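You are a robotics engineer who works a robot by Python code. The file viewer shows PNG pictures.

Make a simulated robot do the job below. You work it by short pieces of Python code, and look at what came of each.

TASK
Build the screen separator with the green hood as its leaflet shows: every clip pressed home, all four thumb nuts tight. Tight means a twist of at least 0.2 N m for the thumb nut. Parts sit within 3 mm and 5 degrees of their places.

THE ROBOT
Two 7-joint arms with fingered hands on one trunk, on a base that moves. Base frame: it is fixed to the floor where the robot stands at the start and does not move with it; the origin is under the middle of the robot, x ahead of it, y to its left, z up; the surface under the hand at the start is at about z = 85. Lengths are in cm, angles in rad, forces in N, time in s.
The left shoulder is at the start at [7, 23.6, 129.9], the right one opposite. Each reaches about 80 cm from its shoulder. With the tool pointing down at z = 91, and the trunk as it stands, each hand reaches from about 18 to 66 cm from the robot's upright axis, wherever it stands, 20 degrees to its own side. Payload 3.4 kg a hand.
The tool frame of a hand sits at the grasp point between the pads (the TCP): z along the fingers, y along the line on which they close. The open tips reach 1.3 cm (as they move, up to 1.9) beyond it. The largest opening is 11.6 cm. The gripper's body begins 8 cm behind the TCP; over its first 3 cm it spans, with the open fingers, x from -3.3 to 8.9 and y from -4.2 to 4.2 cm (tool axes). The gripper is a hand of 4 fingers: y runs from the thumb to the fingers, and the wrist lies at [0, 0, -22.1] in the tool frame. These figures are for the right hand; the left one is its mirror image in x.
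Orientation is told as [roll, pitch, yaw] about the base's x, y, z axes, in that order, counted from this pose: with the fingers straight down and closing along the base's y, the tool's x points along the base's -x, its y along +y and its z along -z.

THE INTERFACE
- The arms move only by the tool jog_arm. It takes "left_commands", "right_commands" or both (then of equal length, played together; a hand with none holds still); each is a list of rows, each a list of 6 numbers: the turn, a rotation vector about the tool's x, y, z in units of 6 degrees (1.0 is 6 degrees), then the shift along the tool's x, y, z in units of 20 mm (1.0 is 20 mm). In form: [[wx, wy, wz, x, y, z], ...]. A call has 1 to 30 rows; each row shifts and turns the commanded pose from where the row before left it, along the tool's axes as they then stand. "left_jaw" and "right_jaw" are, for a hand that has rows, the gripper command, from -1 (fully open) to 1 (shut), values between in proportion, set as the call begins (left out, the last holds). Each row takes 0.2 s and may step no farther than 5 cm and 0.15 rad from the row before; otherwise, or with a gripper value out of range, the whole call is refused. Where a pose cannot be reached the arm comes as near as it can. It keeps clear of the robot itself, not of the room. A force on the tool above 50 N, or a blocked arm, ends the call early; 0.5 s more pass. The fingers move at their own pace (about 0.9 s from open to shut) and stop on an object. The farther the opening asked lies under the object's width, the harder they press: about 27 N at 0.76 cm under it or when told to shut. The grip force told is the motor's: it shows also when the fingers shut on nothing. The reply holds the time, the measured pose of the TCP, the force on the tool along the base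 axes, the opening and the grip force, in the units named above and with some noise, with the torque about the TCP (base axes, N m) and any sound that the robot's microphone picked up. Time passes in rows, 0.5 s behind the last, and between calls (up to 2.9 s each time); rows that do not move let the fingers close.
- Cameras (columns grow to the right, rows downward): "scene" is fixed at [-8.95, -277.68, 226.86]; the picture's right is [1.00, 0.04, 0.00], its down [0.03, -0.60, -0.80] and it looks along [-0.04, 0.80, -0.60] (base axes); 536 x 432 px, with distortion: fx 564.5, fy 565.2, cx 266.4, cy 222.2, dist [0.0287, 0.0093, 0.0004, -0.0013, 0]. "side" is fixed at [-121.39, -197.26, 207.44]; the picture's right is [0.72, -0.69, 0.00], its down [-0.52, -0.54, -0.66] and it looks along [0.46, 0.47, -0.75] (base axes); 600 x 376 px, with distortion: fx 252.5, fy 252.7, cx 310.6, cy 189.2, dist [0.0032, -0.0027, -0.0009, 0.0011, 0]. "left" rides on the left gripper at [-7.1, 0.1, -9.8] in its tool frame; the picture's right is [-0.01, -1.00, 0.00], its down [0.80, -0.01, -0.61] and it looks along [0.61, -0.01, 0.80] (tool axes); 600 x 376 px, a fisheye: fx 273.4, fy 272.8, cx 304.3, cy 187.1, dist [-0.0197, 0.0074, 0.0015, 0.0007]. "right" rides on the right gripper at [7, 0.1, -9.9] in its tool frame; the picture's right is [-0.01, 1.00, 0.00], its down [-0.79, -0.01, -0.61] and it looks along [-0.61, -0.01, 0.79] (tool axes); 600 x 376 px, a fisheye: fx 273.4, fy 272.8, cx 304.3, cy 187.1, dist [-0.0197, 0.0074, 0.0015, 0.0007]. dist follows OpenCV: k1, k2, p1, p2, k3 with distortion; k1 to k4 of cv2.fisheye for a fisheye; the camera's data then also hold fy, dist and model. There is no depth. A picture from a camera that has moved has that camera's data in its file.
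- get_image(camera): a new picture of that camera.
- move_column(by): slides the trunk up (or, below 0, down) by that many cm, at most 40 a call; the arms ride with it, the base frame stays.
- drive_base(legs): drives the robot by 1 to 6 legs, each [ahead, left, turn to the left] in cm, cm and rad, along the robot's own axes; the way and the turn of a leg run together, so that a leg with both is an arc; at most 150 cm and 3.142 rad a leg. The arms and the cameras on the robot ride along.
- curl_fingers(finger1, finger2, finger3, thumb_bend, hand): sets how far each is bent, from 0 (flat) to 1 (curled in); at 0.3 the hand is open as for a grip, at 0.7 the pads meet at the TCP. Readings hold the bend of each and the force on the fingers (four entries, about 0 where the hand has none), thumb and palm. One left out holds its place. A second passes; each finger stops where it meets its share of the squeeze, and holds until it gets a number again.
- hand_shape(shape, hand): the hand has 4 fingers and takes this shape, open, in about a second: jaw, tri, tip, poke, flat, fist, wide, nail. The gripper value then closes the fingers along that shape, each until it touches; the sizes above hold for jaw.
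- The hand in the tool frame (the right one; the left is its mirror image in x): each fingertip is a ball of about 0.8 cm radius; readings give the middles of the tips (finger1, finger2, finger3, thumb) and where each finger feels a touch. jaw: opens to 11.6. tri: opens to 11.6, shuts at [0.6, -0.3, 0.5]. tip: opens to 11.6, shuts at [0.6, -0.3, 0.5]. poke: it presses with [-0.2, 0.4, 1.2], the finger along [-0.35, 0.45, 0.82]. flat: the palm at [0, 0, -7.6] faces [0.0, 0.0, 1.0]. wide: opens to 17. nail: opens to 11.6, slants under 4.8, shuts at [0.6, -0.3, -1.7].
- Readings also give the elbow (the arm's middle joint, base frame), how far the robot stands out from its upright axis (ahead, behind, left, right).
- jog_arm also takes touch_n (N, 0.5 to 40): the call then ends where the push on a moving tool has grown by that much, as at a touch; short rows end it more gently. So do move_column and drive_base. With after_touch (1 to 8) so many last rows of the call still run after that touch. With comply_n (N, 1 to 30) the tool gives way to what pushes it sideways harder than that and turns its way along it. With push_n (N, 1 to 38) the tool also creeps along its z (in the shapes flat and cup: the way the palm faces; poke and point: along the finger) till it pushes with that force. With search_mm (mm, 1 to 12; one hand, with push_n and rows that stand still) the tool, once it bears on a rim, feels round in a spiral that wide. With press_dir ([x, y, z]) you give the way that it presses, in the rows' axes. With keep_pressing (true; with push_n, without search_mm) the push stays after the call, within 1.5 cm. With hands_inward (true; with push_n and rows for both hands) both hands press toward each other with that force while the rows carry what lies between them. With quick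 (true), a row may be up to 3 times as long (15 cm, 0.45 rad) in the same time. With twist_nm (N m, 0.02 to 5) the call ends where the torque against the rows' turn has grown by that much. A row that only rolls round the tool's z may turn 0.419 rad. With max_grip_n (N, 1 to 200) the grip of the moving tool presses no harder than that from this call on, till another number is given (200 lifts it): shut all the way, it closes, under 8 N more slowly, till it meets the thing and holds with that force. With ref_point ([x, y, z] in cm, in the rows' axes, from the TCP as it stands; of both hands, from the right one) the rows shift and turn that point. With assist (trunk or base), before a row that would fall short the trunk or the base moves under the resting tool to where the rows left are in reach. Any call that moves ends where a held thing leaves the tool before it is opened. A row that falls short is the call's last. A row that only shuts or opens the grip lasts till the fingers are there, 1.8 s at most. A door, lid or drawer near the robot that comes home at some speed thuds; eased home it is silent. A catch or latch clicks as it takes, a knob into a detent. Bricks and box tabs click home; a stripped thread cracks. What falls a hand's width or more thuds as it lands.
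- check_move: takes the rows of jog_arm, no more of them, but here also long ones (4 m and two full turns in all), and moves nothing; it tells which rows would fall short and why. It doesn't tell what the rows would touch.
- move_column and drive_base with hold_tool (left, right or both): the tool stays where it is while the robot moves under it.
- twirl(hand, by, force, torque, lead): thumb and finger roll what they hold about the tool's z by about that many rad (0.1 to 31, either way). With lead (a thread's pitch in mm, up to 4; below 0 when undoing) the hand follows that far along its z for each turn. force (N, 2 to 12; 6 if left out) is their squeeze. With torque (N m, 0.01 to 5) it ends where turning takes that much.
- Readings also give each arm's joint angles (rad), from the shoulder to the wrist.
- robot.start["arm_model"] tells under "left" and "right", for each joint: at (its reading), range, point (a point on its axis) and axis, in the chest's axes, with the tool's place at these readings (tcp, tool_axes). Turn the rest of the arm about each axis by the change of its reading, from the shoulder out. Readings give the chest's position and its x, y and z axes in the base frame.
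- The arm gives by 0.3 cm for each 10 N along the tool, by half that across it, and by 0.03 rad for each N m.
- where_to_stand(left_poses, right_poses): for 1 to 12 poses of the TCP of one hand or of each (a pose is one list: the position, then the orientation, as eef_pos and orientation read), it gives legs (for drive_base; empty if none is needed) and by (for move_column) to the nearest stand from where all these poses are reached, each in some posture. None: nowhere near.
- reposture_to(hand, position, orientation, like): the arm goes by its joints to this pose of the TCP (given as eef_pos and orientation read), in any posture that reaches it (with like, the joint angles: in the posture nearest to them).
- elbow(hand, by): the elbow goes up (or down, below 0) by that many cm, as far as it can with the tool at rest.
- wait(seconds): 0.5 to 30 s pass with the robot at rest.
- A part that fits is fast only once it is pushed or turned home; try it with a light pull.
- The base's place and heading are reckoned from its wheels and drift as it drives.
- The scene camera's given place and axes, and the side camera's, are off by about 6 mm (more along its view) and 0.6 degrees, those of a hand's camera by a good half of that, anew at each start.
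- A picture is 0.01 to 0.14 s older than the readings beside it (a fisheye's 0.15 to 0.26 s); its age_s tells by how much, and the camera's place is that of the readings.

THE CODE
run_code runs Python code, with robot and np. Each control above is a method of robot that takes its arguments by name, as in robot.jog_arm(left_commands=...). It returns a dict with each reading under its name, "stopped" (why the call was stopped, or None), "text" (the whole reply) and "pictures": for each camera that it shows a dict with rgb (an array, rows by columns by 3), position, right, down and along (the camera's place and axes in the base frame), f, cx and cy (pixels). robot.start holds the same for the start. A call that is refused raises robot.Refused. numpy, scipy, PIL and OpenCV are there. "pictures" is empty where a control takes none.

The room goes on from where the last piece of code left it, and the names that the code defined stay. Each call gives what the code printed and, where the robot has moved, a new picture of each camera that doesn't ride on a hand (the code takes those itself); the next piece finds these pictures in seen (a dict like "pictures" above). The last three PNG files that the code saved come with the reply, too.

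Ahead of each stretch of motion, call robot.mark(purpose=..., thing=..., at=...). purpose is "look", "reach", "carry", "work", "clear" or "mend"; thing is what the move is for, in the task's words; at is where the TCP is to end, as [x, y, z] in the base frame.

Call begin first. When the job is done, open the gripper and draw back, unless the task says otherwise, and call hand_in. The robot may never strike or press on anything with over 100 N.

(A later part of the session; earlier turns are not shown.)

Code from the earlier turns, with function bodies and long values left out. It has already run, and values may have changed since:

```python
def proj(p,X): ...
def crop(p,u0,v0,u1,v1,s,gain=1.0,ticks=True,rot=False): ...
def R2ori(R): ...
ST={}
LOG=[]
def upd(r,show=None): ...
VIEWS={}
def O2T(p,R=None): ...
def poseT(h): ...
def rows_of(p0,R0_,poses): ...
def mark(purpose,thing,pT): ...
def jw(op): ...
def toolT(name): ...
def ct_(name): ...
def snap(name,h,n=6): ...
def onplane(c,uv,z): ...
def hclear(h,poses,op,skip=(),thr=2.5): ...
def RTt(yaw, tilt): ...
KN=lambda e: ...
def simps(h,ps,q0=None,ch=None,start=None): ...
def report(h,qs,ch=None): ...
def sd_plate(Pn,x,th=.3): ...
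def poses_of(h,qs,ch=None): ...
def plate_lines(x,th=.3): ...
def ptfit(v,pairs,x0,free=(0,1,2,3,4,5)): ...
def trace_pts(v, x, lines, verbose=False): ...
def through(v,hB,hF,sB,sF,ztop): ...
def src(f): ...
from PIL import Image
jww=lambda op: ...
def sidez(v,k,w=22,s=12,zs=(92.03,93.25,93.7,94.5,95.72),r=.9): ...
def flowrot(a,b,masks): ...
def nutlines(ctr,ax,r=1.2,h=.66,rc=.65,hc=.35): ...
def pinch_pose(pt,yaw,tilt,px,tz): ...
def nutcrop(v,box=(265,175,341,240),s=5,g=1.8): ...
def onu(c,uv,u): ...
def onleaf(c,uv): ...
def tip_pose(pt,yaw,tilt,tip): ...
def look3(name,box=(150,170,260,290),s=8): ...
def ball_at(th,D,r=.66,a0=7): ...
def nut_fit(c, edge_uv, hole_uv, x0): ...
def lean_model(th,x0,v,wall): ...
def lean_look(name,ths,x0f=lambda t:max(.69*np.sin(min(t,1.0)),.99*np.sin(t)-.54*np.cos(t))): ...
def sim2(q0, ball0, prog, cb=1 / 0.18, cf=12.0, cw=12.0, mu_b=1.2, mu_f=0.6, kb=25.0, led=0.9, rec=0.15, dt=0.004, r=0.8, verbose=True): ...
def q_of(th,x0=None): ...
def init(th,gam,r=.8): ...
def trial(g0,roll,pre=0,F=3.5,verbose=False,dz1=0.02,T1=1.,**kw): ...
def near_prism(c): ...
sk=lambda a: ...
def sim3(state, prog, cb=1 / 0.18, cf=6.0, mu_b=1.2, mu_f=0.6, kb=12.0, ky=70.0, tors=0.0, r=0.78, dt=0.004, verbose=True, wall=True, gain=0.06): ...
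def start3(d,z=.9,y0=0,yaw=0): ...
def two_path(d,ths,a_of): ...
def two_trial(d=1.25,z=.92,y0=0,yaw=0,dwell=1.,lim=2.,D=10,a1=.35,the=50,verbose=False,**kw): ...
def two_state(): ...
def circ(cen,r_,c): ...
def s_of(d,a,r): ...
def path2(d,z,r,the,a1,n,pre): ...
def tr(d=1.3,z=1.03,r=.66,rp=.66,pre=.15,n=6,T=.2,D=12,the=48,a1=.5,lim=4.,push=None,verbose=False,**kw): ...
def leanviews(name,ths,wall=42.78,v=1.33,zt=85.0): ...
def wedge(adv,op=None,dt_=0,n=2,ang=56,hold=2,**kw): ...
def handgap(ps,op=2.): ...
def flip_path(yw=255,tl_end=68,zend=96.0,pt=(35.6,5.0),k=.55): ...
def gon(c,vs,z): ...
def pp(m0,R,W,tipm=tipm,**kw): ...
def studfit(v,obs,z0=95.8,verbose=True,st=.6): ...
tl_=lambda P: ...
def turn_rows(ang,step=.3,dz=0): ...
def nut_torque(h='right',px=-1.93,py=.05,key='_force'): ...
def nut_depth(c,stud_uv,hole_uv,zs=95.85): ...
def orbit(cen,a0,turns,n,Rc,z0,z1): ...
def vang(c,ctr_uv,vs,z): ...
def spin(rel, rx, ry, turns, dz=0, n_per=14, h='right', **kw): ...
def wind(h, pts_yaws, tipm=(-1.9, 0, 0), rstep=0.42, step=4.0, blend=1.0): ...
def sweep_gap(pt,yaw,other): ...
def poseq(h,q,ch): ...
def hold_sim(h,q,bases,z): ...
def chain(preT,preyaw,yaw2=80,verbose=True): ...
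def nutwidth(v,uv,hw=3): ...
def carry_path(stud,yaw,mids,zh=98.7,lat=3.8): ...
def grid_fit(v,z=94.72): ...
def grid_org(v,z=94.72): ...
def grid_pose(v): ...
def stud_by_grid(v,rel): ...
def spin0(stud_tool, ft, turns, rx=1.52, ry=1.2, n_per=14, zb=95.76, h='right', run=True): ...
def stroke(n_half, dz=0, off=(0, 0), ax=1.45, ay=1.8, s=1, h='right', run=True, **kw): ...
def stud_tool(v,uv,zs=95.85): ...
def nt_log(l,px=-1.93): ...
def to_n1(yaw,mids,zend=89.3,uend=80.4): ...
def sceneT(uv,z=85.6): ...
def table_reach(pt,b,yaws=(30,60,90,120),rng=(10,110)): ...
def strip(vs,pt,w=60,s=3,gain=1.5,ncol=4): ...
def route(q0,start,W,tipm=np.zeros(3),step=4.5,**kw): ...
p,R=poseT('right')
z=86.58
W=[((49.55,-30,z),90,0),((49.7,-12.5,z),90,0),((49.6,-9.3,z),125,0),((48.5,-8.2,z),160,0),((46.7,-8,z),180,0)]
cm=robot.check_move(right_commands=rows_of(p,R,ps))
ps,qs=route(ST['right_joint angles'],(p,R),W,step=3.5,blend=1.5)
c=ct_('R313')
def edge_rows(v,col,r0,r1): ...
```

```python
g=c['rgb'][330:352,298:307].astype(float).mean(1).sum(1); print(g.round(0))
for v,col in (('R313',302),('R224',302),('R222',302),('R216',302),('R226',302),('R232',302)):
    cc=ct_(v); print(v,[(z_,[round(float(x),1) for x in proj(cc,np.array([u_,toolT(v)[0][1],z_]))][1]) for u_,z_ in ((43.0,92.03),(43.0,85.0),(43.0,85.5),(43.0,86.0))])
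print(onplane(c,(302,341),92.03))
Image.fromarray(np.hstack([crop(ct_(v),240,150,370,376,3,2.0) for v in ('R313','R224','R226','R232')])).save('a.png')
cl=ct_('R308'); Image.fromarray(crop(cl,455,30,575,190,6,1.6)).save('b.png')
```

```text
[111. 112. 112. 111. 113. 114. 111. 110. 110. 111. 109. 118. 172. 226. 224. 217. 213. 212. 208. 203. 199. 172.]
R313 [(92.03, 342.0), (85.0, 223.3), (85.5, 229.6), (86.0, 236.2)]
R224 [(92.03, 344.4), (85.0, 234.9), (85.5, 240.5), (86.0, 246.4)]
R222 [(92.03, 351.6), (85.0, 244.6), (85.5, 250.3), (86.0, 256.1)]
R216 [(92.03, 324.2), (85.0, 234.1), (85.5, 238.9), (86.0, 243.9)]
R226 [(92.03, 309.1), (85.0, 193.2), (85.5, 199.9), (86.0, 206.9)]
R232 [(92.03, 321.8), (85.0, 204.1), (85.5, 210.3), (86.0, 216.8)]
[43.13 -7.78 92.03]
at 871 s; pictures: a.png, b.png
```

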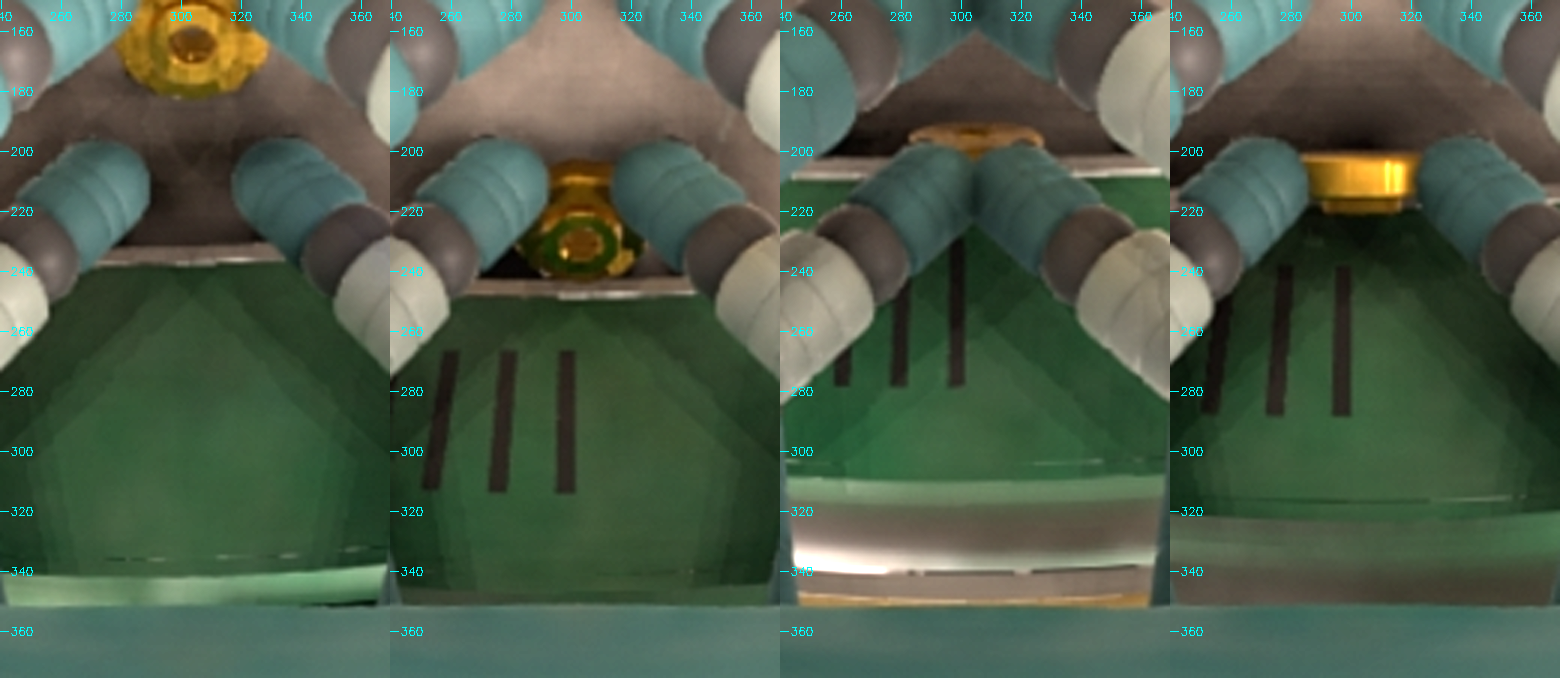

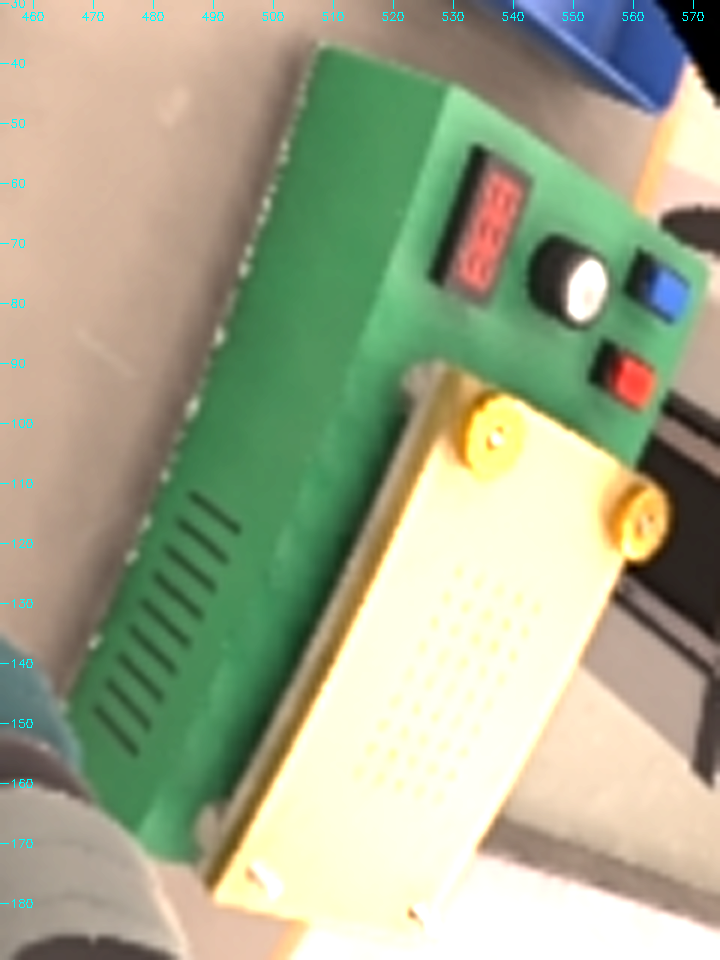

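```python
UW,ZT=43.0,85.0
def nutC(al):
    a=np.radians(al); e1=np.array([np.cos(a),np.sin(a)]); e2=np.array([-np.sin(a),np.cos(a)]); t=.7
    s0=t*np.sin(a) if t*np.cos(a)>.62 else t*np.sin(a)-(.62-t*np.cos(a))/np.tan(a); s0=max(s0,np.sin(a)-.5*np.cos(a))
    return np.array([UW+s0,ZT])+1.16*e1+.35*e2,e1,e2
def arcM(al,dp,pen=.17,w0=28,hy=.65):
    C,e1,e2=nutC(al); rel=al+dp
    if rel<w0: w=np.radians(w0-rel); rad,ax=1.16+.8*np.cos(w),.35+.8*np.sin(w)
    else: rad,ax=1.96,.35-.8*np.radians(rel-w0)*.62
    return C+(np.sqrt(rad**2-hy**2)-pen)*e1+ax*e2
for al in (0,5,10,20,30,40,45,50): print(al,arcM(al,al*.48).round(2),nutC(al)[0].round(2))
def RP(pitch,yaw=180): return RTt(yaw,pitch)
print(np.degrees(R2ori(RP(9))), RP(9)@np.array([0,0,-22.]))
mM=np.array([-1.9,0,.4]); print(np.array([47.56,0,86.74])+RP(9)@mM,np.array([47.14,0,87.34])+RP(-11)@mM,np.array([46.78,0,87.5])+RP(-15)@mM)
```

```text
0 [45.74 86.08] [44.16 85.35]
5 [45.75 86.22] [44.19 85.45]
10 [45.74 86.36] [44.2  85.55]
20 [45.67 86.62] [44.21 85.73]
30 [45.51 86.9 ] [44.16 85.88]
40 [45.25 87.15] [44.01 86.01]
45 [45.12 87.27] [43.94 86.07]
50 [45.04 87.37] [43.92 86.11]
[  0.   9. 180.] [-3.44  0.   21.73]
[45.75  0.   86.05] [45.2   0.   87.31] [44.84  0.   87.61]
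at 871 s; pictures: none, as the robot has not moved
```

```python
p,R=poseT('right'); M0=p+R@mM; vn=-7.9; print(M0)
def Mposes(L): return [(np.array([u_,vn,z_])-RP(pt)@mM,RP(pt)) for u_,z_,pt in L]
L=[(M0[0],M0[2]+.15,0),(M0[0]+.1,M0[2]+.95,0),(46.2,87.25,3),(48.2,87.2,6),(49.2,86.9,9),(49.35,86.25,9),(48.8,86.1,9),(47.6,86.1,9),(46.6,86.1,9),(46.05,86.1,9),(45.8,86.1,9)]
ps=Mposes(L); print(hclear('right',ps,0.,skip=('nutA','nut3'),thr=2)); print(robot.check_move(right_commands=rows_of(p,R,ps))['text'][:100])
mark('mend','thumb nut',ps[-1][0])
r=upd(robot.jog_arm(right_commands=rows_of(p,R,ps),right_jaw=1,max_grip_n=8),'right'); two_state()
snap('R314','right'); c=ct_('R314'); Image.fromarray(crop(c,230,150,370,290,6,1.8)).save('b.png')
```

```text
[44.81 -7.9  86.12]
{'leaf': 0.5, 'table': 0.17, 'hood': 0.52, 'disp': 1.95}
every row is in reach
right fingertips at the last pose, as now bent (base frame): [[48.0, -14.8, 86
right t 873.7 T [47.91 -7.89 87.38] rpyT [ -0.63   9.05 179.83] F [ 5.02 -0.68 17.4 ] M [ 0.12  0.22 -0.02] open 0.01 gf 8.0 ff [0.0, 0.0, 0.1, 0.1, 0.0, 0.0]
    q [ 1.06  0.71 -2.47  2.06 -2.87  1.06  1.1 ] sw 77 elbT [ 63.11 -20.25 129.71] {'leaf': (4.1, 'tip'), 'wallL': (45.3, 'knuckle'), 'wallB': (20.3, 'elbow'), 'stud': (2.6, 'hand')} chestT [ 20.01  -1.87 142.33] hd 34.9
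     ["right joints allow a turn about the tool's z of: [1.92, -4.189]", 'stops so far: 1']
balls [[46.0, -7.89, 86.86], [46.16, -6.92, 86.36]] d 0.48 near [ 0.72 -0.44] touch []
at 874 s; pictures: scene, side, b.png
```

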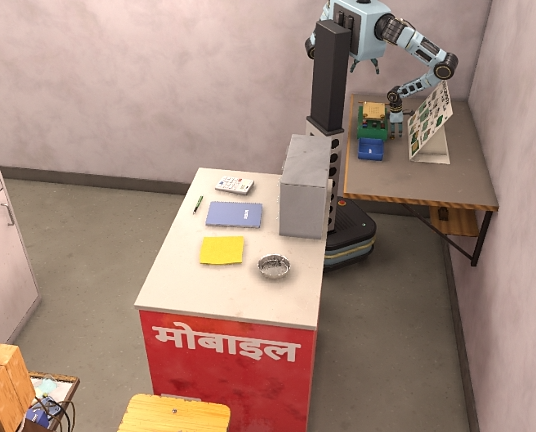

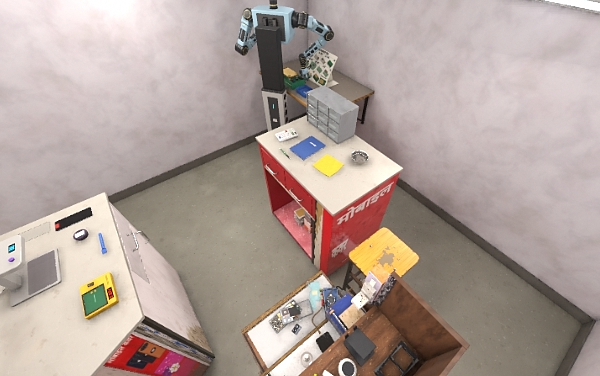

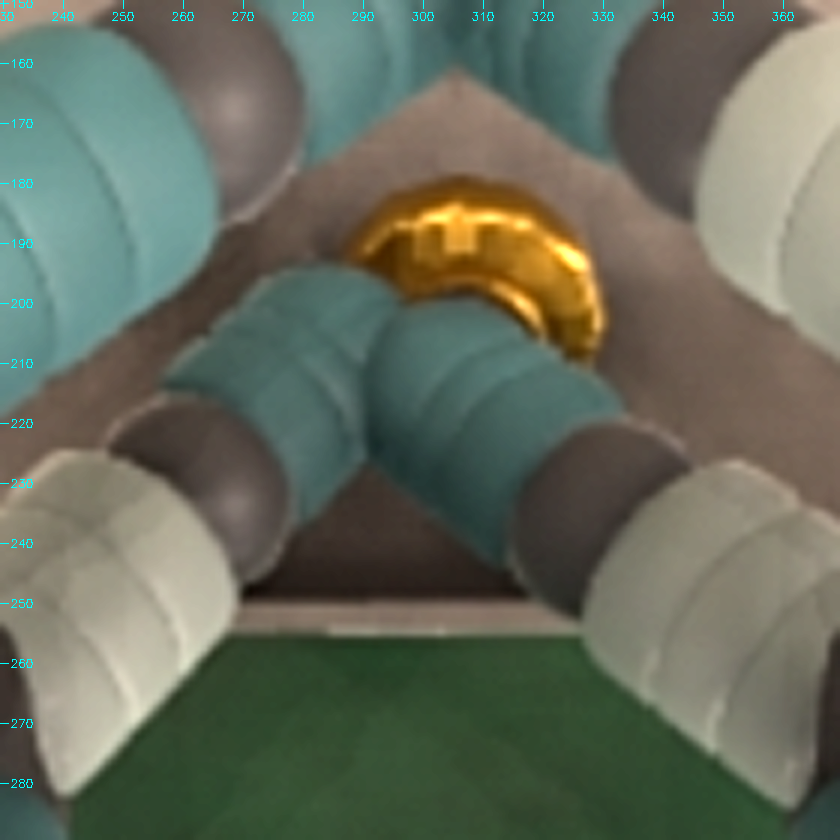

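```python
e=onplane(c,(306,183.5),85.7); print(e); un=e[0]-1.17; vn=e[1]+.05
pc,Rc=ps[-1]     # the commanded pose, still standing
L=[(45.85,86.9,9),(45.95,87.35,9),(46.9,87.4,9),(un+1.6,87.35,9),(un+2.25,87.2,9),(un+2.3,86.7,9),(un+2.3,86.25,9),(un+2.3,86.12,9)]
ps=Mposes(L); print(hclear('right',ps,0.,skip=('nutA','nut3'),thr=2))
r=upd(robot.jog_arm(right_commands=rows_of(pc,Rc,ps),right_jaw=jw(.35)),'right'); two_state()
snap('R315','right'); c=ct_('R315'); Image.fromarray(crop(c,230,150,370,290,6,1.8)).save('b.png')
```

```text
[47.22 -7.99 85.7 ]
{'leaf': 1.28, 'table': 0.19, 'hood': 0.76}
right t 876.5 T [49.96 -8.06 86.99] rpyT [  -0.17    9.   -179.94] F [0.89 0.11 0.4 ] M [-0.01 -0.   -0.02] open 0.29 gf 0.0 ff [0.0, 0.0, 0.1, 0.1, 0.0, 0.1]
    q [ 0.91  0.86 -2.25  2.02 -2.85  1.04  0.87] sw 81 elbT [ 61.54 -24.72 129.27] {'leaf': (2.1, 'tip'), 'wallL': (45.2, 'knuckle'), 'wallB': (21.7, 'elbow'), 'stud': (4.4, 'hand')} chestT [ 20.01  -1.82 142.33] hd 34.9
     ["right joints allow a turn about the tool's z of: [2.269, -4.014]", 'stops so far: 1']
balls [[48.16, -9.05, 86.16], [48.2, -7.01, 86.18]] d 1.02 near [ 0.96 -1.02] touch []
at 877 s; pictures: scene, side, b.png
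```

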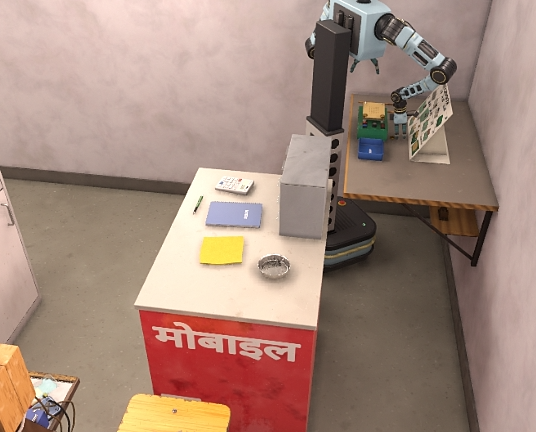

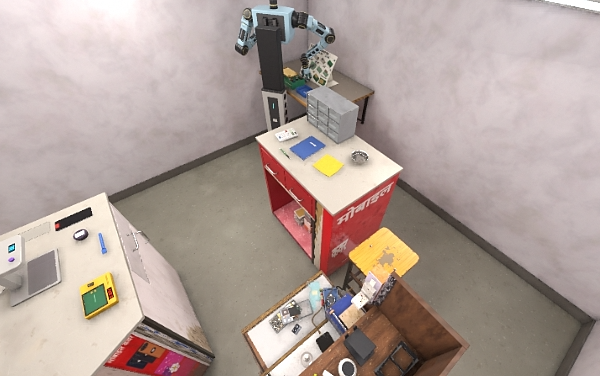

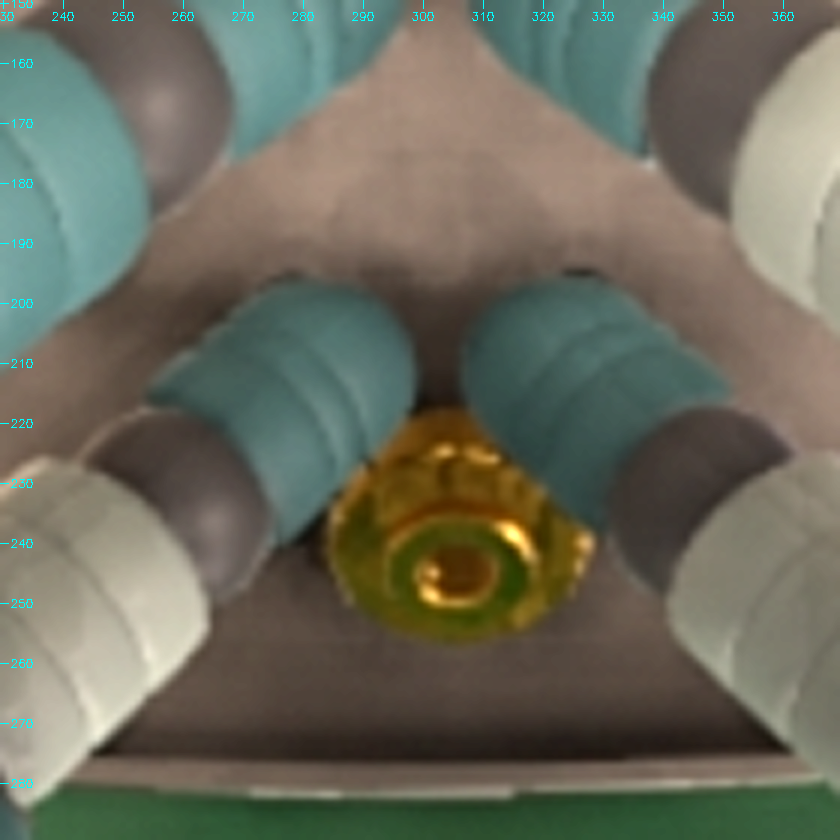

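```python
h_=onplane(c,(305.5,244.8),86.0); print(h_)
pc,Rc=ps[-1]; Mm=two_state(); off=Mm-(pc+Rc@mM); print('measured - commanded',off)
vn=vn+(h_[1]-Mm[1])
L=[(u_-off[0],86.08,9) for u_ in (47.9,47.3,46.7,46.25,45.95,45.78,45.72)]
ps=Mposes(L)
r=upd(robot.jog_arm(right_commands=rows_of(pc,Rc,ps)+[[0]*6],right_jaw=1),'right'); two_state()
snap('R316','right'); c=ct_('R316'); Image.fromarray(crop(c,230,150,370,290,6,1.8)).save('b.png')
```

```text
[45.99 -8.11 86.  ]
balls [[48.16, -9.05, 86.16], [48.2, -7.01, 86.18]] d 1.02 near [ 0.96 -1.02] touch []
measured - commanded [-0.17 -0.09  0.05]
right t 878.3 T [47.63 -8.11 86.79] rpyT [  -0.17    9.   -179.94] F [-0.21 -0.73 -0.1 ] M [ 0.01  0.01 -0.01] open 0.02 gf 8.2 ff [0.1, 0.0, 0.0, 0.0, 0.0, 0.0]
    q [ 1.06  0.68 -2.49  2.04 -2.86  1.05  1.12] sw 77 elbT [ 63.17 -19.95 129.42] {'leaf': (4.2, 'tip'), 'wallL': (45.3, 'knuckle'), 'wallB': (20.4, 'elbow'), 'stud': (2.3, 'hand')} chestT [ 20.02  -1.79 142.3 ] hd 34.9
     ["right joints allow a turn about the tool's z of: [1.92, -4.189]", 'stops so far: 1']
balls [[45.81, -8.54, 86.08], [45.79, -7.57, 86.15]] d 0.48 near [ 0.63 -0.31] touch []
at 879 s; pictures: scene, side, b.png
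```

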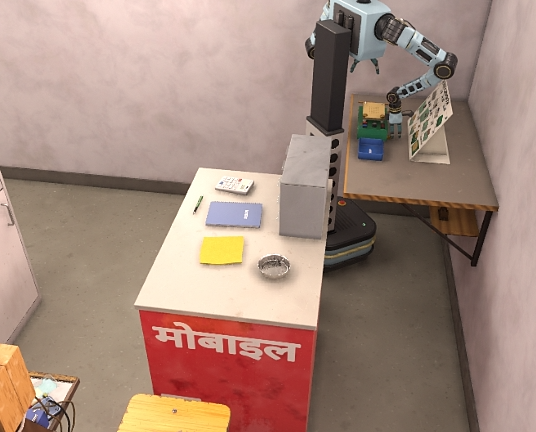

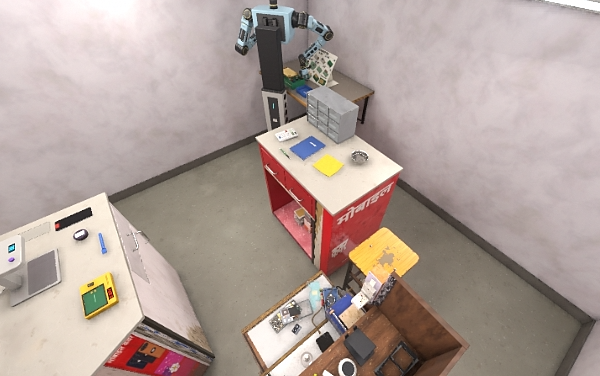

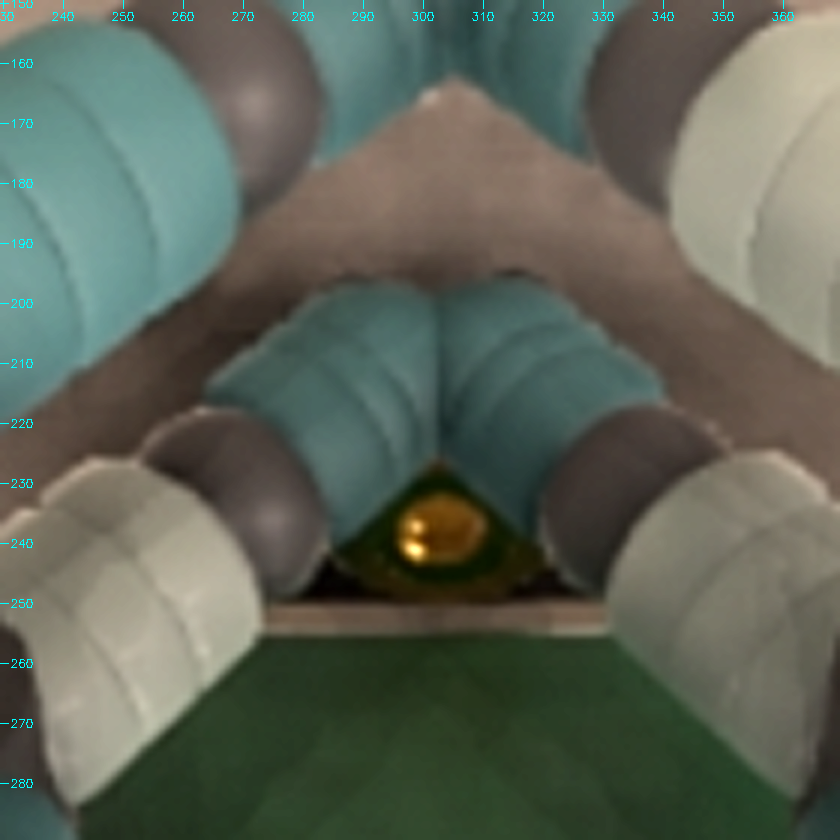

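```python
print(onplane(c,(302.5,237.5),86.0))
dl=(RP(9).T@np.array([-1.,0,0])).tolist()
r=upd(robot.jog_arm(right_commands=[[0,0,0]+(np.array(dl)*.05).tolist(),[0]*6,[0]*6],push_n=2.5,press_dir=dl),'right'); Mm=two_state()
snap('R317','right'); c=ct_('R317'); Image.fromarray(crop(c,230,150,370,290,6,1.8)).save('b.png')
```

```text
[44.21 -8.04 86.  ]
right t 881.5 T [47.5  -8.   86.97] rpyT [  -0.17    9.11 -179.94] F [2.67 0.43 1.  ] M [0.01 0.   0.03] open 0.02 gf 8.0 ff [0.1, 0.0, 0.1, 0.0, 0.0, 0.0]
    q [ 1.05  0.68 -2.48  2.04 -2.86  1.06  1.13] sw 78 elbT [ 63.21 -19.68 129.02] {'leaf': (4.4, 'tip'), 'wallL': (45.3, 'knuckle'), 'wallB': (20.3, 'elbow'), 'stud': (2.2, 'hand')} chestT [ 20.12  -1.78 142.37] hd 34.9
     ['left_mean force: [0.06, -0.09, 0.17]', 'right_mean force: [2.12, 0.02, 1.18]', "right joints allow a turn about the tool's z of: [1.92, -4.189]", 'stops so far: 1']
balls [[45.69, -8.41, 86.32], [45.66, -7.46, 86.32]] d 0.47 near [ 0.63 -0.31] touch []
at 882 s; pictures: scene, side, b.png
```

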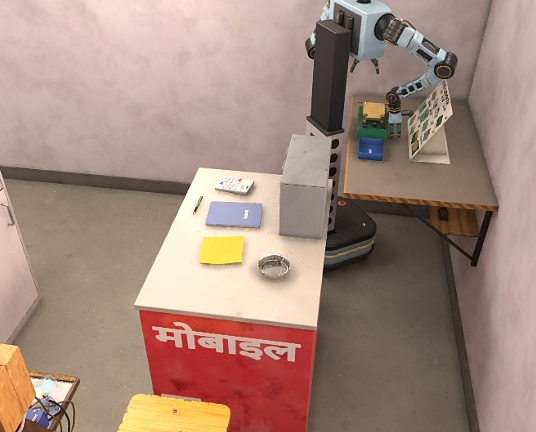

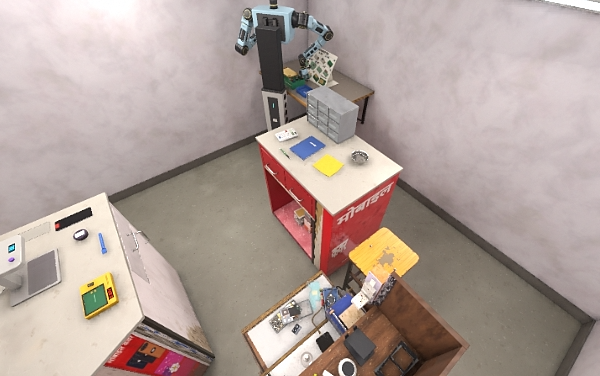

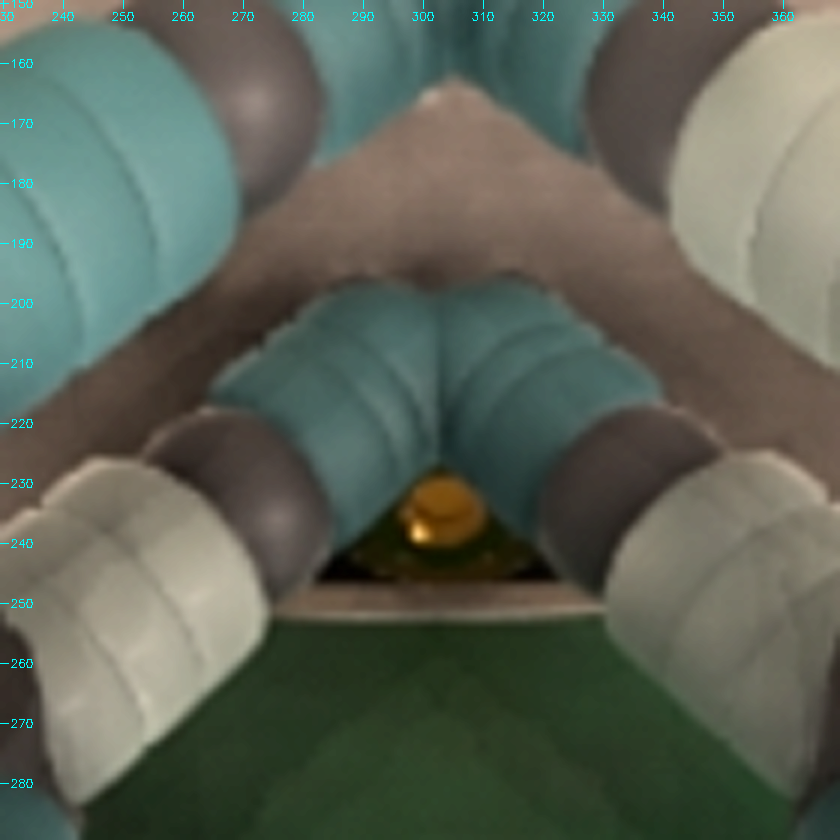

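```python
p,R=poseT('right'); Mm=p+R@mM; vn=Mm[1]; print(Mm)
als=[0,2,5,9,13,18,23,28,33,38,43,47,50]
L=[(*(arcM(al,al*.48)+[-.03,0]),9-al*.48) for al in als]; L[0]=(45.74,86.07,9); L.append((44.95,87.43,-15))
ps=Mposes(L); cm=robot.check_move(right_commands=rows_of(p,R,ps)); print(cm['text'][:200]); report('right',simps('right',ps)); print(hclear('right',ps,0.,skip=('nutA','nut3'),thr=2))
mark('mend','thumb nut',ps[-1][0])
if 'every row is in reach' in cm['text']:
    r=upd(robot.jog_arm(right_commands=rows_of(p,R,ps)+[[0]*6]),'right'); Mm=two_state()
    snap('R318','right'); c=ct_('R318'); Image.fromarray(np.hstack([crop(ct_(v),240,150,370,280,5,1.8) for v in ('R226','R318')])).save('b.png')
```

```text
[45.68 -8.   86.27]
every row is in reach
right fingertips at the last pose, as now bent (base frame): [[47.2, -13.9, 86.3], [43.6, -13.3, 87.3], [43.7, -12.4, 87.3], [47.3, -13.0, 86.3]]
right [1.24, 0.77, -2.54, 1.94, -2.23, 0.53, 0.57] sw 53 {'wallL': (45.3, 'knuckle'), 'leaf': (-0.7, 'cam')} margin 0.00 j5 minq2 0.68 minq4 1.94
{'leaf': -0.33, 'table': 0.14, 'hood': 0.45, 'disp': 1.89, 'gold': 1.99}
right t 887.4 T [47.09 -7.96 87.49] rpyT [ -0.23 -15.53 179.95] F [ 7.69 -0.25 10.7 ] M [-0.03  0.21  0.01] open 0.02 gf 5.0 ff [0.0, 15.3, 0.0, 0.0, 0.0, 0.1]
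    q [ 0.96  0.96 -2.17  1.94 -2.2   0.72  0.3 ] sw 70 elbT [ 62.37 -27.13 131.08] {'leaf': (-0.9, 'cam'), 'wallL': (45.2, 'knuckle'), 'wallB': (21.2, 'elbow'), 'stud': (4.5, 'tip')} chestT [ 20.18  -1.74 142.32] hd 34.9
     ['right_touch: [-, [-2.26, -0.01, 0.89], -, -]', "right joints allow a turn about the tool's z of: [2.967, -3.491]", 'stops so far: 1']
balls [[45.25, -8.08, 87.64], [45.1, -7.34, 87.55]] d 0.36 near [ 0.63 -0.39] touch [(1, [-0.58, 0.13, -0.4])]
at 888 s; pictures: scene, side, b.png
```

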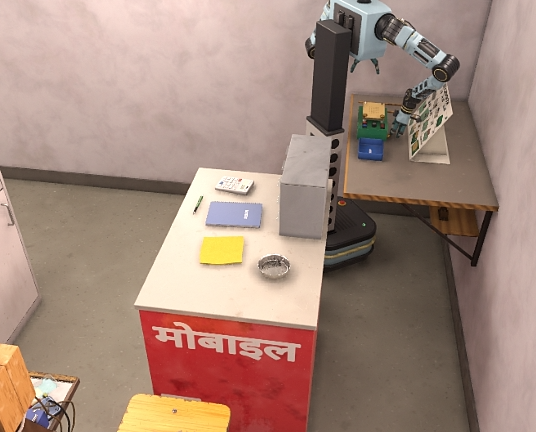

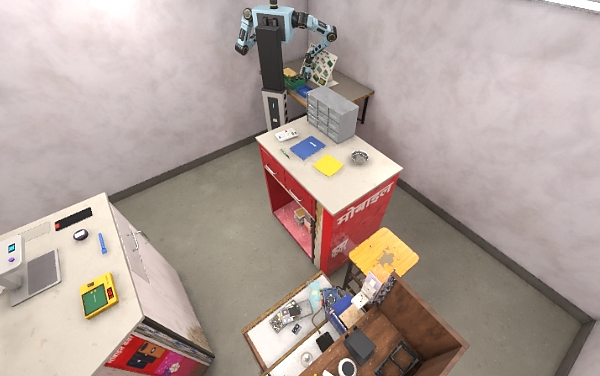

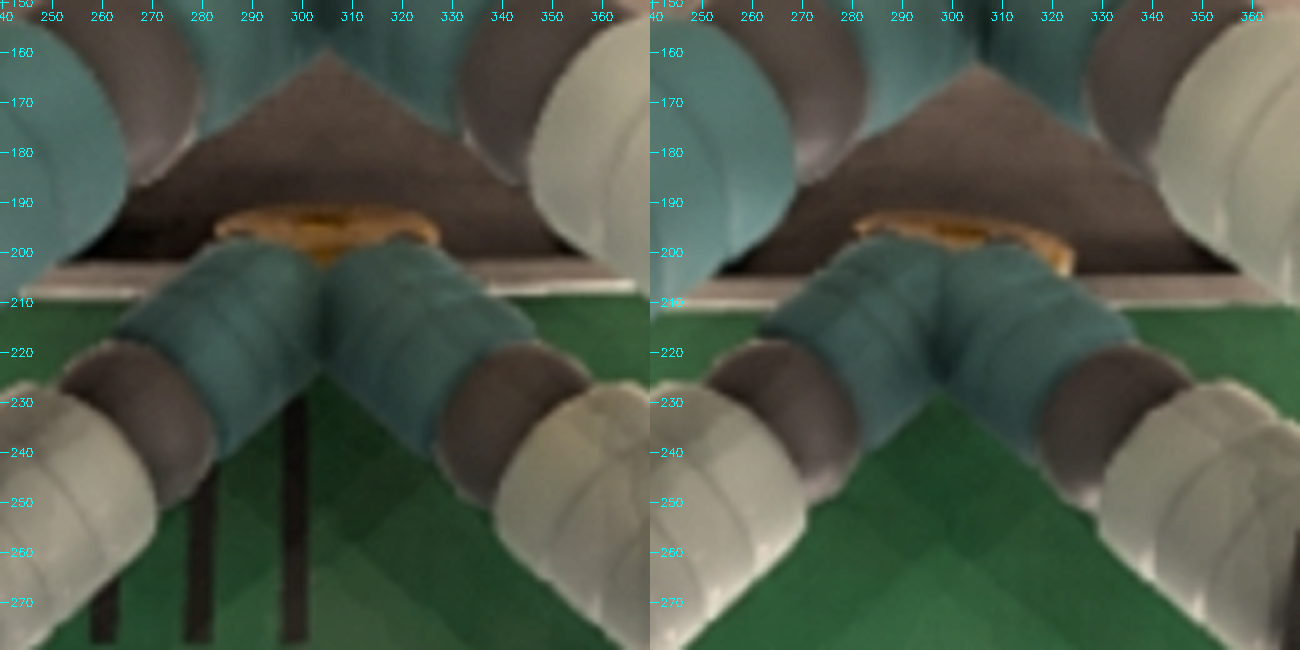

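```python
MF=np.array([43.9,86.25]); e1=np.array([np.cos(np.radians(47)),np.sin(np.radians(47))])
CM={'pose':ps[-1]}
def slide_step(op,lam,pitch,n=2,dv=0,name=None):
    global vn
    pc,Rc=CM['pose']; Mc=pc+Rc@mM; p0=np.degrees(R2ori(Rc)[1]); tg=MF+lam*e1; vn+=dv
    L=[(Mc[0]+(tg[0]-Mc[0])*f,Mc[2]+(tg[1]-Mc[2])*f,p0+(pitch-p0)*f) for f in np.arange(1,n+1)/n]; ps=Mposes(L)
    r=upd(robot.jog_arm(right_commands=rows_of(pc,Rc,ps),right_jaw=jw(op)),'right'); CM['pose']=ps[-1]
    if r.get('stopped'): CM['pose']=poseT('right')
    Mm=two_state(); print('lam %.2f ax %.2f'%((Mm[[0,2]]-MF)@e1,(Mm[[0,2]]-MF)@[-e1[1],e1[0]]))
    if name: snap(name,'right')
slide_step(.7,1.33,-11.5,name='R319')
Image.fromarray(np.hstack([crop(ct_(v),240,150,370,280,5,1.8) for v in ('R318','R319')])).save('b.png')
```

```text
right t 891.6 T [46.83 -8.03 87.45] rpyT [  0.   -11.86 179.83] F [ 1.04 -0.27  1.2 ] M [-0.01  0.08  0.  ] open 0.75 gf 0.0 ff [0.0, 2.3, 0.1, 0.0, 0.0, 0.0]
    q [ 0.93  0.96 -2.15  1.98 -2.34  0.77  0.41] sw 73 elbT [ 62.15 -26.85 130.82] {'leaf': (0.1, 'cam'), 'wallL': (45.3, 'knuckle'), 'wallB': (21.5, 'elbow'), 'stud': (4.3, 'tip')} chestT [ 20.14  -1.74 142.32] hd 34.9
     ['right_touch: [-, [-2.33, 1.06, 1.23], -, -]', "right joints allow a turn about the tool's z of: [2.967, -3.665]", 'stops so far: 1']
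balls [[44.88, -9.05, 87.62], [44.81, -6.91, 87.34]] d 1.07 near [ 1.07 -1.1 ] touch [(1, [-0.59, -0.04, -0.9])]
lam 1.55 ax 0.15
at 892 s; pictures: scene, side, b.png
```

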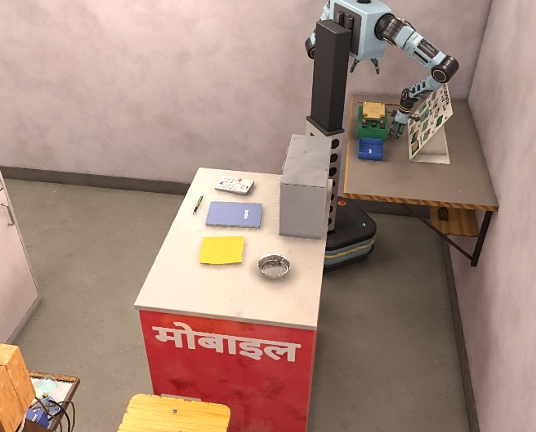

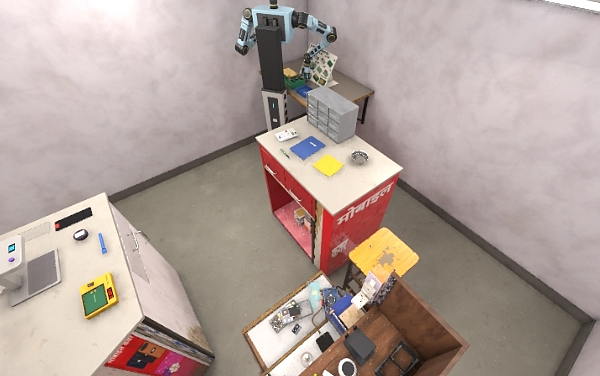

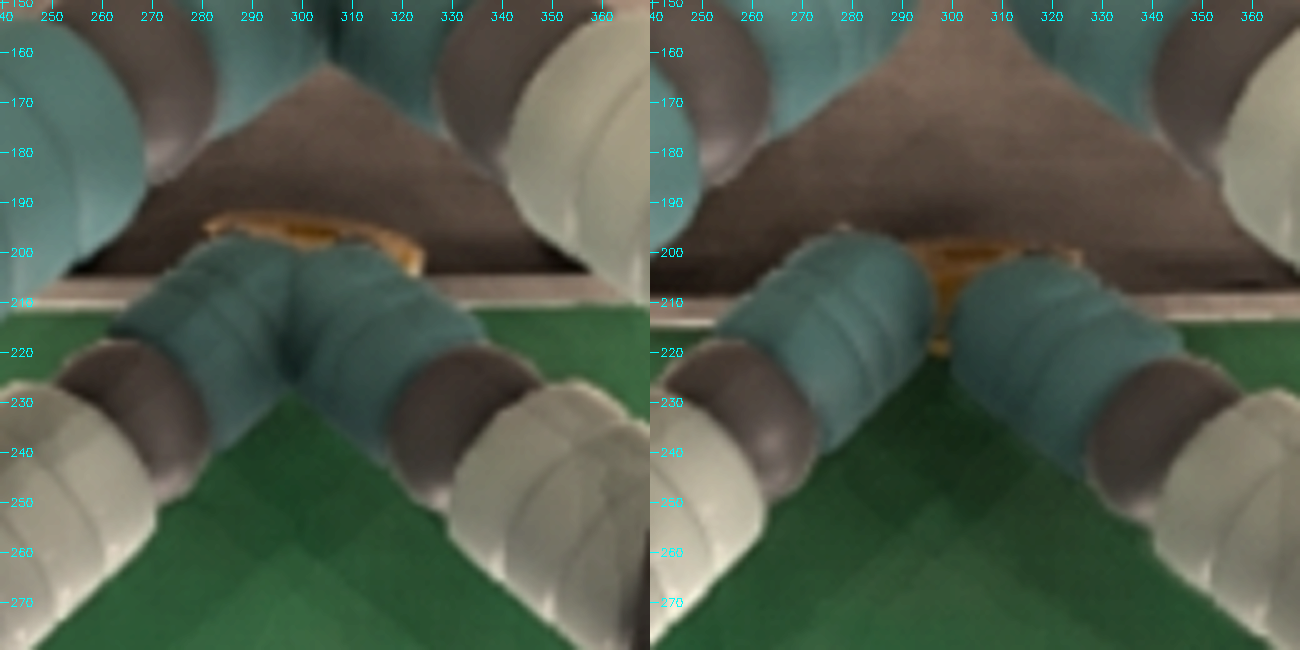

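```python
slide_step(.7,.98,-8.5,name='R320')
Image.fromarray(np.hstack([crop(ct_(v),240,150,370,280,5,1.8) for v in ('R319','R320')])).save('b.png')
```

```text
right t 892.8 T [46.58 -8.13 87.15] rpyT [  -0.11   -8.65 -180.  ] F [ 3.19 -2.93  3.4 ] M [-0.05  0.06  0.11] open 0.67 gf 0.1 ff [0.1, 5.1, 1.1, 0.0, 0.0, 0.0]
    q [ 0.89  0.95 -2.14  2.   -2.47  0.81  0.52] sw 77 elbT [ 61.38 -27.01 130.  ] {'leaf': (1.0, 'cam'), 'wallL': (45.4, 'knuckle'), 'wallB': (21.9, 'elbow'), 'stud': (4.0, 'knuckle')} chestT [ 20.16  -1.86 142.3 ] hd 34.9
     ['right_touch: [-, [-2.12, 1.14, 0.88], [-2.09, -0.63, 0.8], -]', "right joints allow a turn about the tool's z of: [2.793, -3.84]", 'stops so far: 1']
balls [[44.61, -9.68, 86.83], [44.71, -6.91, 86.87]] d 1.39 near [ 1.07 -1.1 ] touch [(1, [-0.26, 0.41, -0.23]), (2, [-0.32, -0.59, -0.19])]
lam 0.96 ax -0.15
at 893 s; pictures: scene, side, b.png
```

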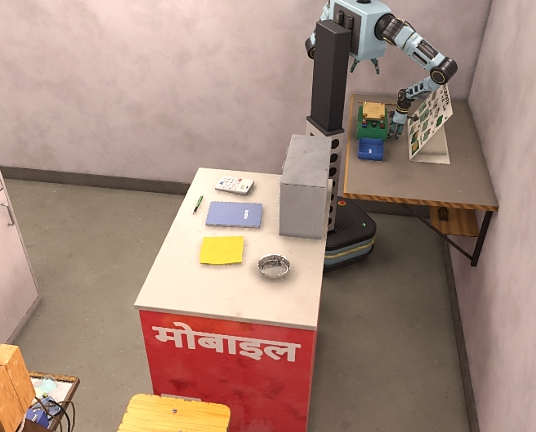

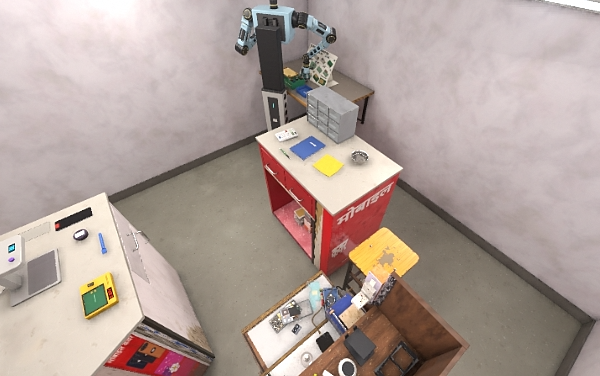

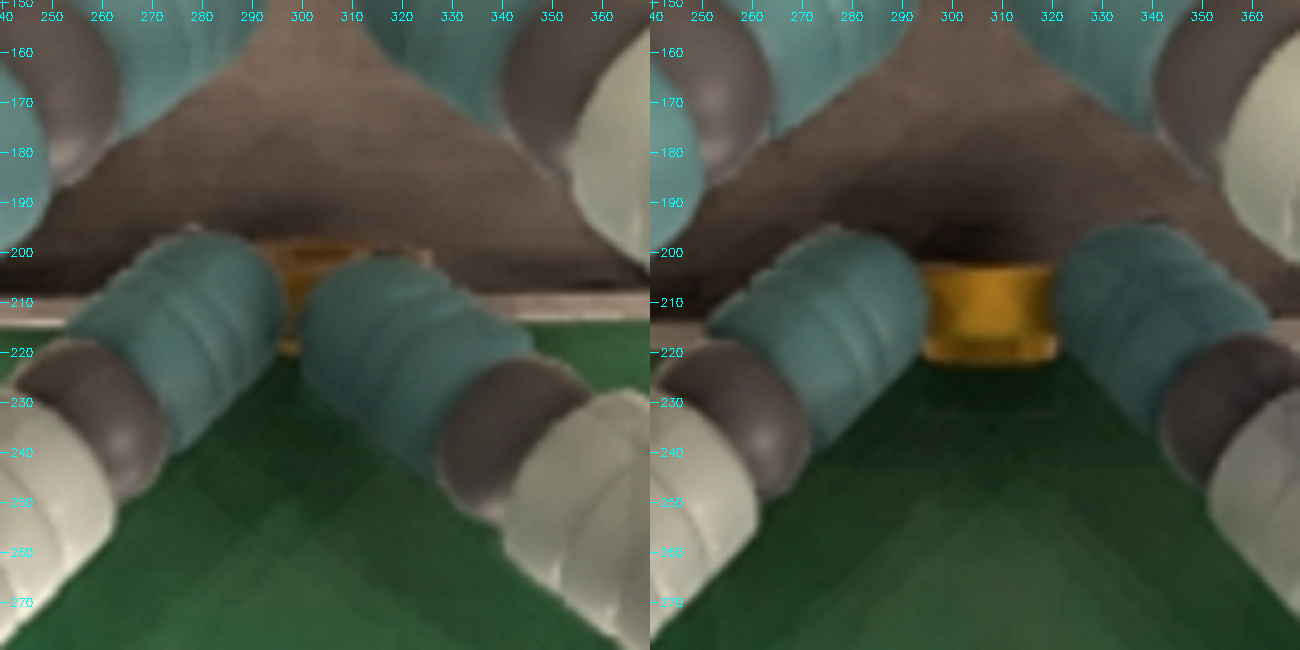

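```python
slide_step(1.2,.45,-4.5,dv=-.15,name='R321')
Image.fromarray(np.hstack([crop(ct_(v),240,150,370,280,5,1.8) for v in ('R320','R321')])).save('b.png')
```

```text
right t 894.1 T [46.39 -8.37 87.01] rpyT [  0.23  -4.64 179.95] F [ 7.96 -1.62  9.5 ] M [-0.02  0.19  0.09] open 1.14 gf 0.0 ff [0.0, 9.2, 5.3, 0.0, 0.0, 0.0]
    q [ 0.85  0.94 -2.13  2.02 -2.61  0.89  0.62] sw 81 elbT [ 61.31 -27.3  129.59] {'leaf': (2.1, 'cam'), 'wallL': (45.6, 'knuckle'), 'wallB': (22.2, 'elbow'), 'stud': (3.6, 'hand')} chestT [ 20.24  -1.88 142.4 ] hd 34.9
     ['right_touch: [-, [-2.08, 0.94, 0.72], [-2.13, -1.04, 0.69], -]', "right joints allow a turn about the tool's z of: [3.316, -4.014]", 'stops so far: 1']
balls [[44.52, -9.66, 86.76], [44.51, -6.72, 86.72]] d 1.47 near [ 1.43 -1.52] touch [(1, [-0.25, 0.35, -0.29]), (2, [-0.29, -0.61, -0.22])]
lam 0.77 ax -0.12
at 894 s; pictures: scene, side, b.png
```

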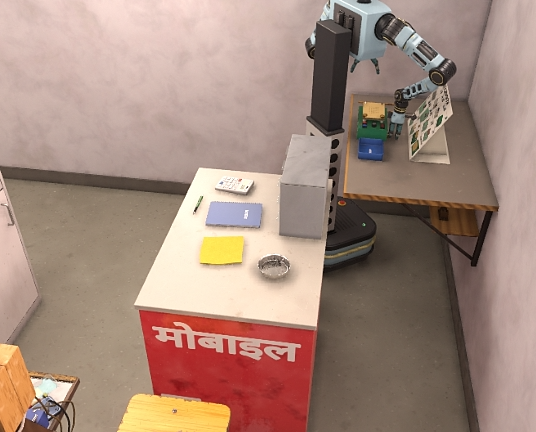

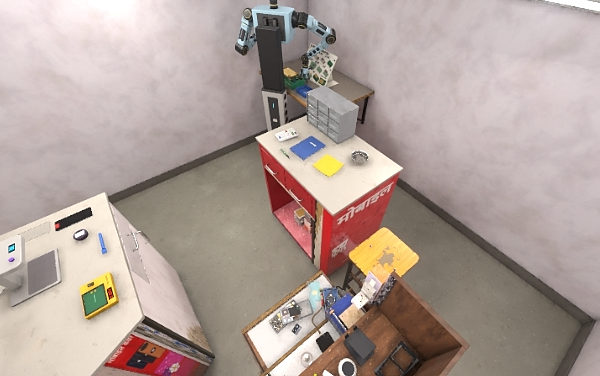

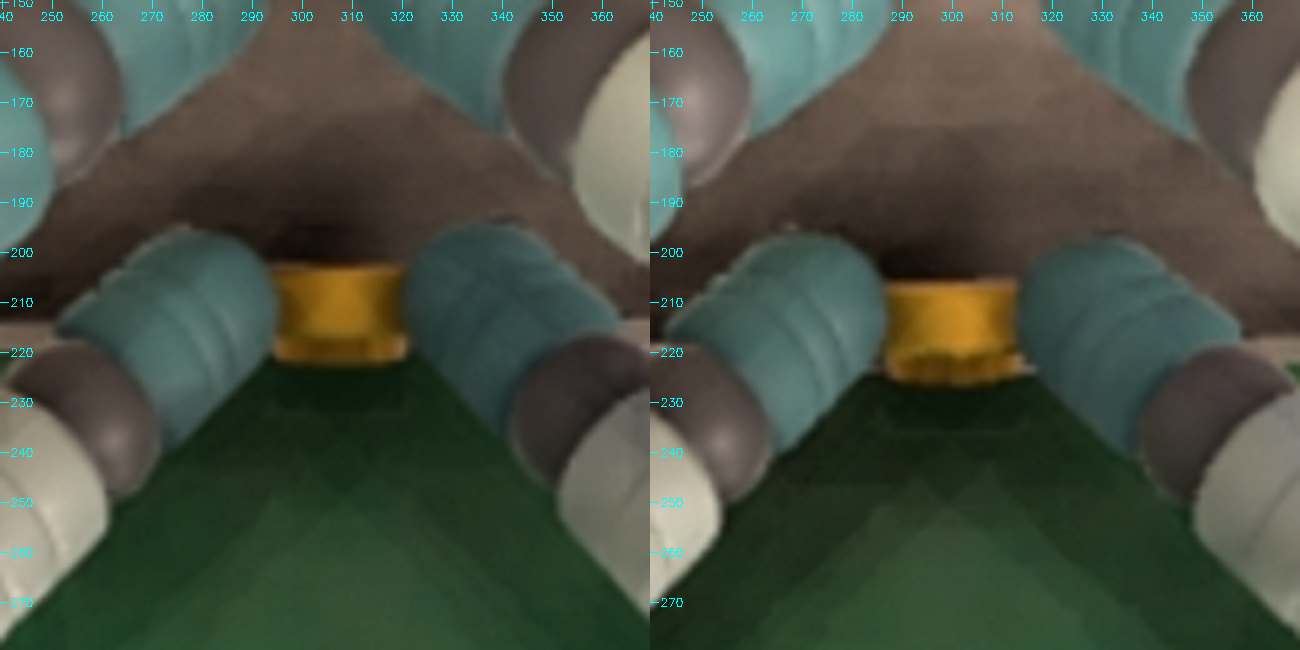

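```python
slide_step(1.75,.2,-2.5,dv=.1,name='R322')
if min(ST['right_finger forces'][1:3])>1:
    slide_step(2.1,-.12,-1.5,name='R323')
Image.fromarray(np.hstack([crop(ct_(v),240,150,370,280,5,1.8) for v in ('R322','R323') if v in VIEWS])).save('b.png')
```

```text
right t 895.1 T [46.07 -8.09 86.85] rpyT [  -0.06   -2.81 -179.88] F [ 3.81 -2.24  5.  ] M [-0.05  0.1   0.06] open 1.71 gf 0.1 ff [0.1, 5.2, 2.1, 0.0, 0.0, 0.1]
    q [ 0.82  0.92 -2.13  2.03 -2.67  0.93  0.67] sw 84 elbT [ 60.9  -26.77 128.9 ] {'leaf': (2.7, 'cam'), 'wallL': (45.6, 'knuckle'), 'wallB': (22.5, 'elbow'), 'stud': (3.0, 'hand')} chestT [ 20.21  -1.89 142.39] hd 34.9
     ['right_touch: [-, [-2.01, 1.18, 0.55], [-1.97, -1.06, 0.67], -]', "right joints allow a turn about the tool's z of: [3.142, -4.014]", 'stops so far: 1']
balls [[44.12, -9.92, 86.52], [44.14, -6.43, 86.54]] d 1.75 near [ 1.72 -1.72] touch [(1, [-0.09, 0.65, -0.13]), (2, [-0.07, -0.6, -0.26])]
lam 0.36 ax 0.02
right t 896.4 T [45.54 -8.35 86.42] rpyT [  -0.17   -1.66 -179.83] F [ 1.36 -1.24  2.4 ] M [-0.    0.01  0.02] open 2.05 gf 0.0 ff [0.5, 1.7, 0.6, 0.0, 0.8, 0.0]
    q [ 0.8   0.91 -2.12  2.02 -2.72  0.94  0.7 ] sw 87 elbT [ 60.66 -26.74 128.42] {'leaf': (3.3, 'cam'), 'wallL': (45.4, 'knuckle'), 'wallB': (22.9, 'elbow'), 'stud': (2.2, 'hand')} chestT [ 19.98  -1.8  142.39] hd 34.9
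     ['right_touch: [[2.29, 1.94, 1.38], [-1.94, 1.21, 0.41], [-1.96, -1.2, 0.38], [2.31, -2.08, 1.35]]', "right joints allow a turn about the tool's z of: [2.967, -4.014]", 'stops so far: 1']
balls [[43.6, -10.19, 86.05], [43.57, -6.43, 86.07]] d 1.88 near [ 1.95 -1.8 ] touch [(0, [0.34, 0.01, -0.92]), (1, [-0.01, 0.62, 0.01]), (2, [-0.01, -0.73, 0.03]), (3, [0.4, 0.28, -0.86])]
lam -0.35 ax 0.10
at 896 s; pictures: scene, side, b.png
```

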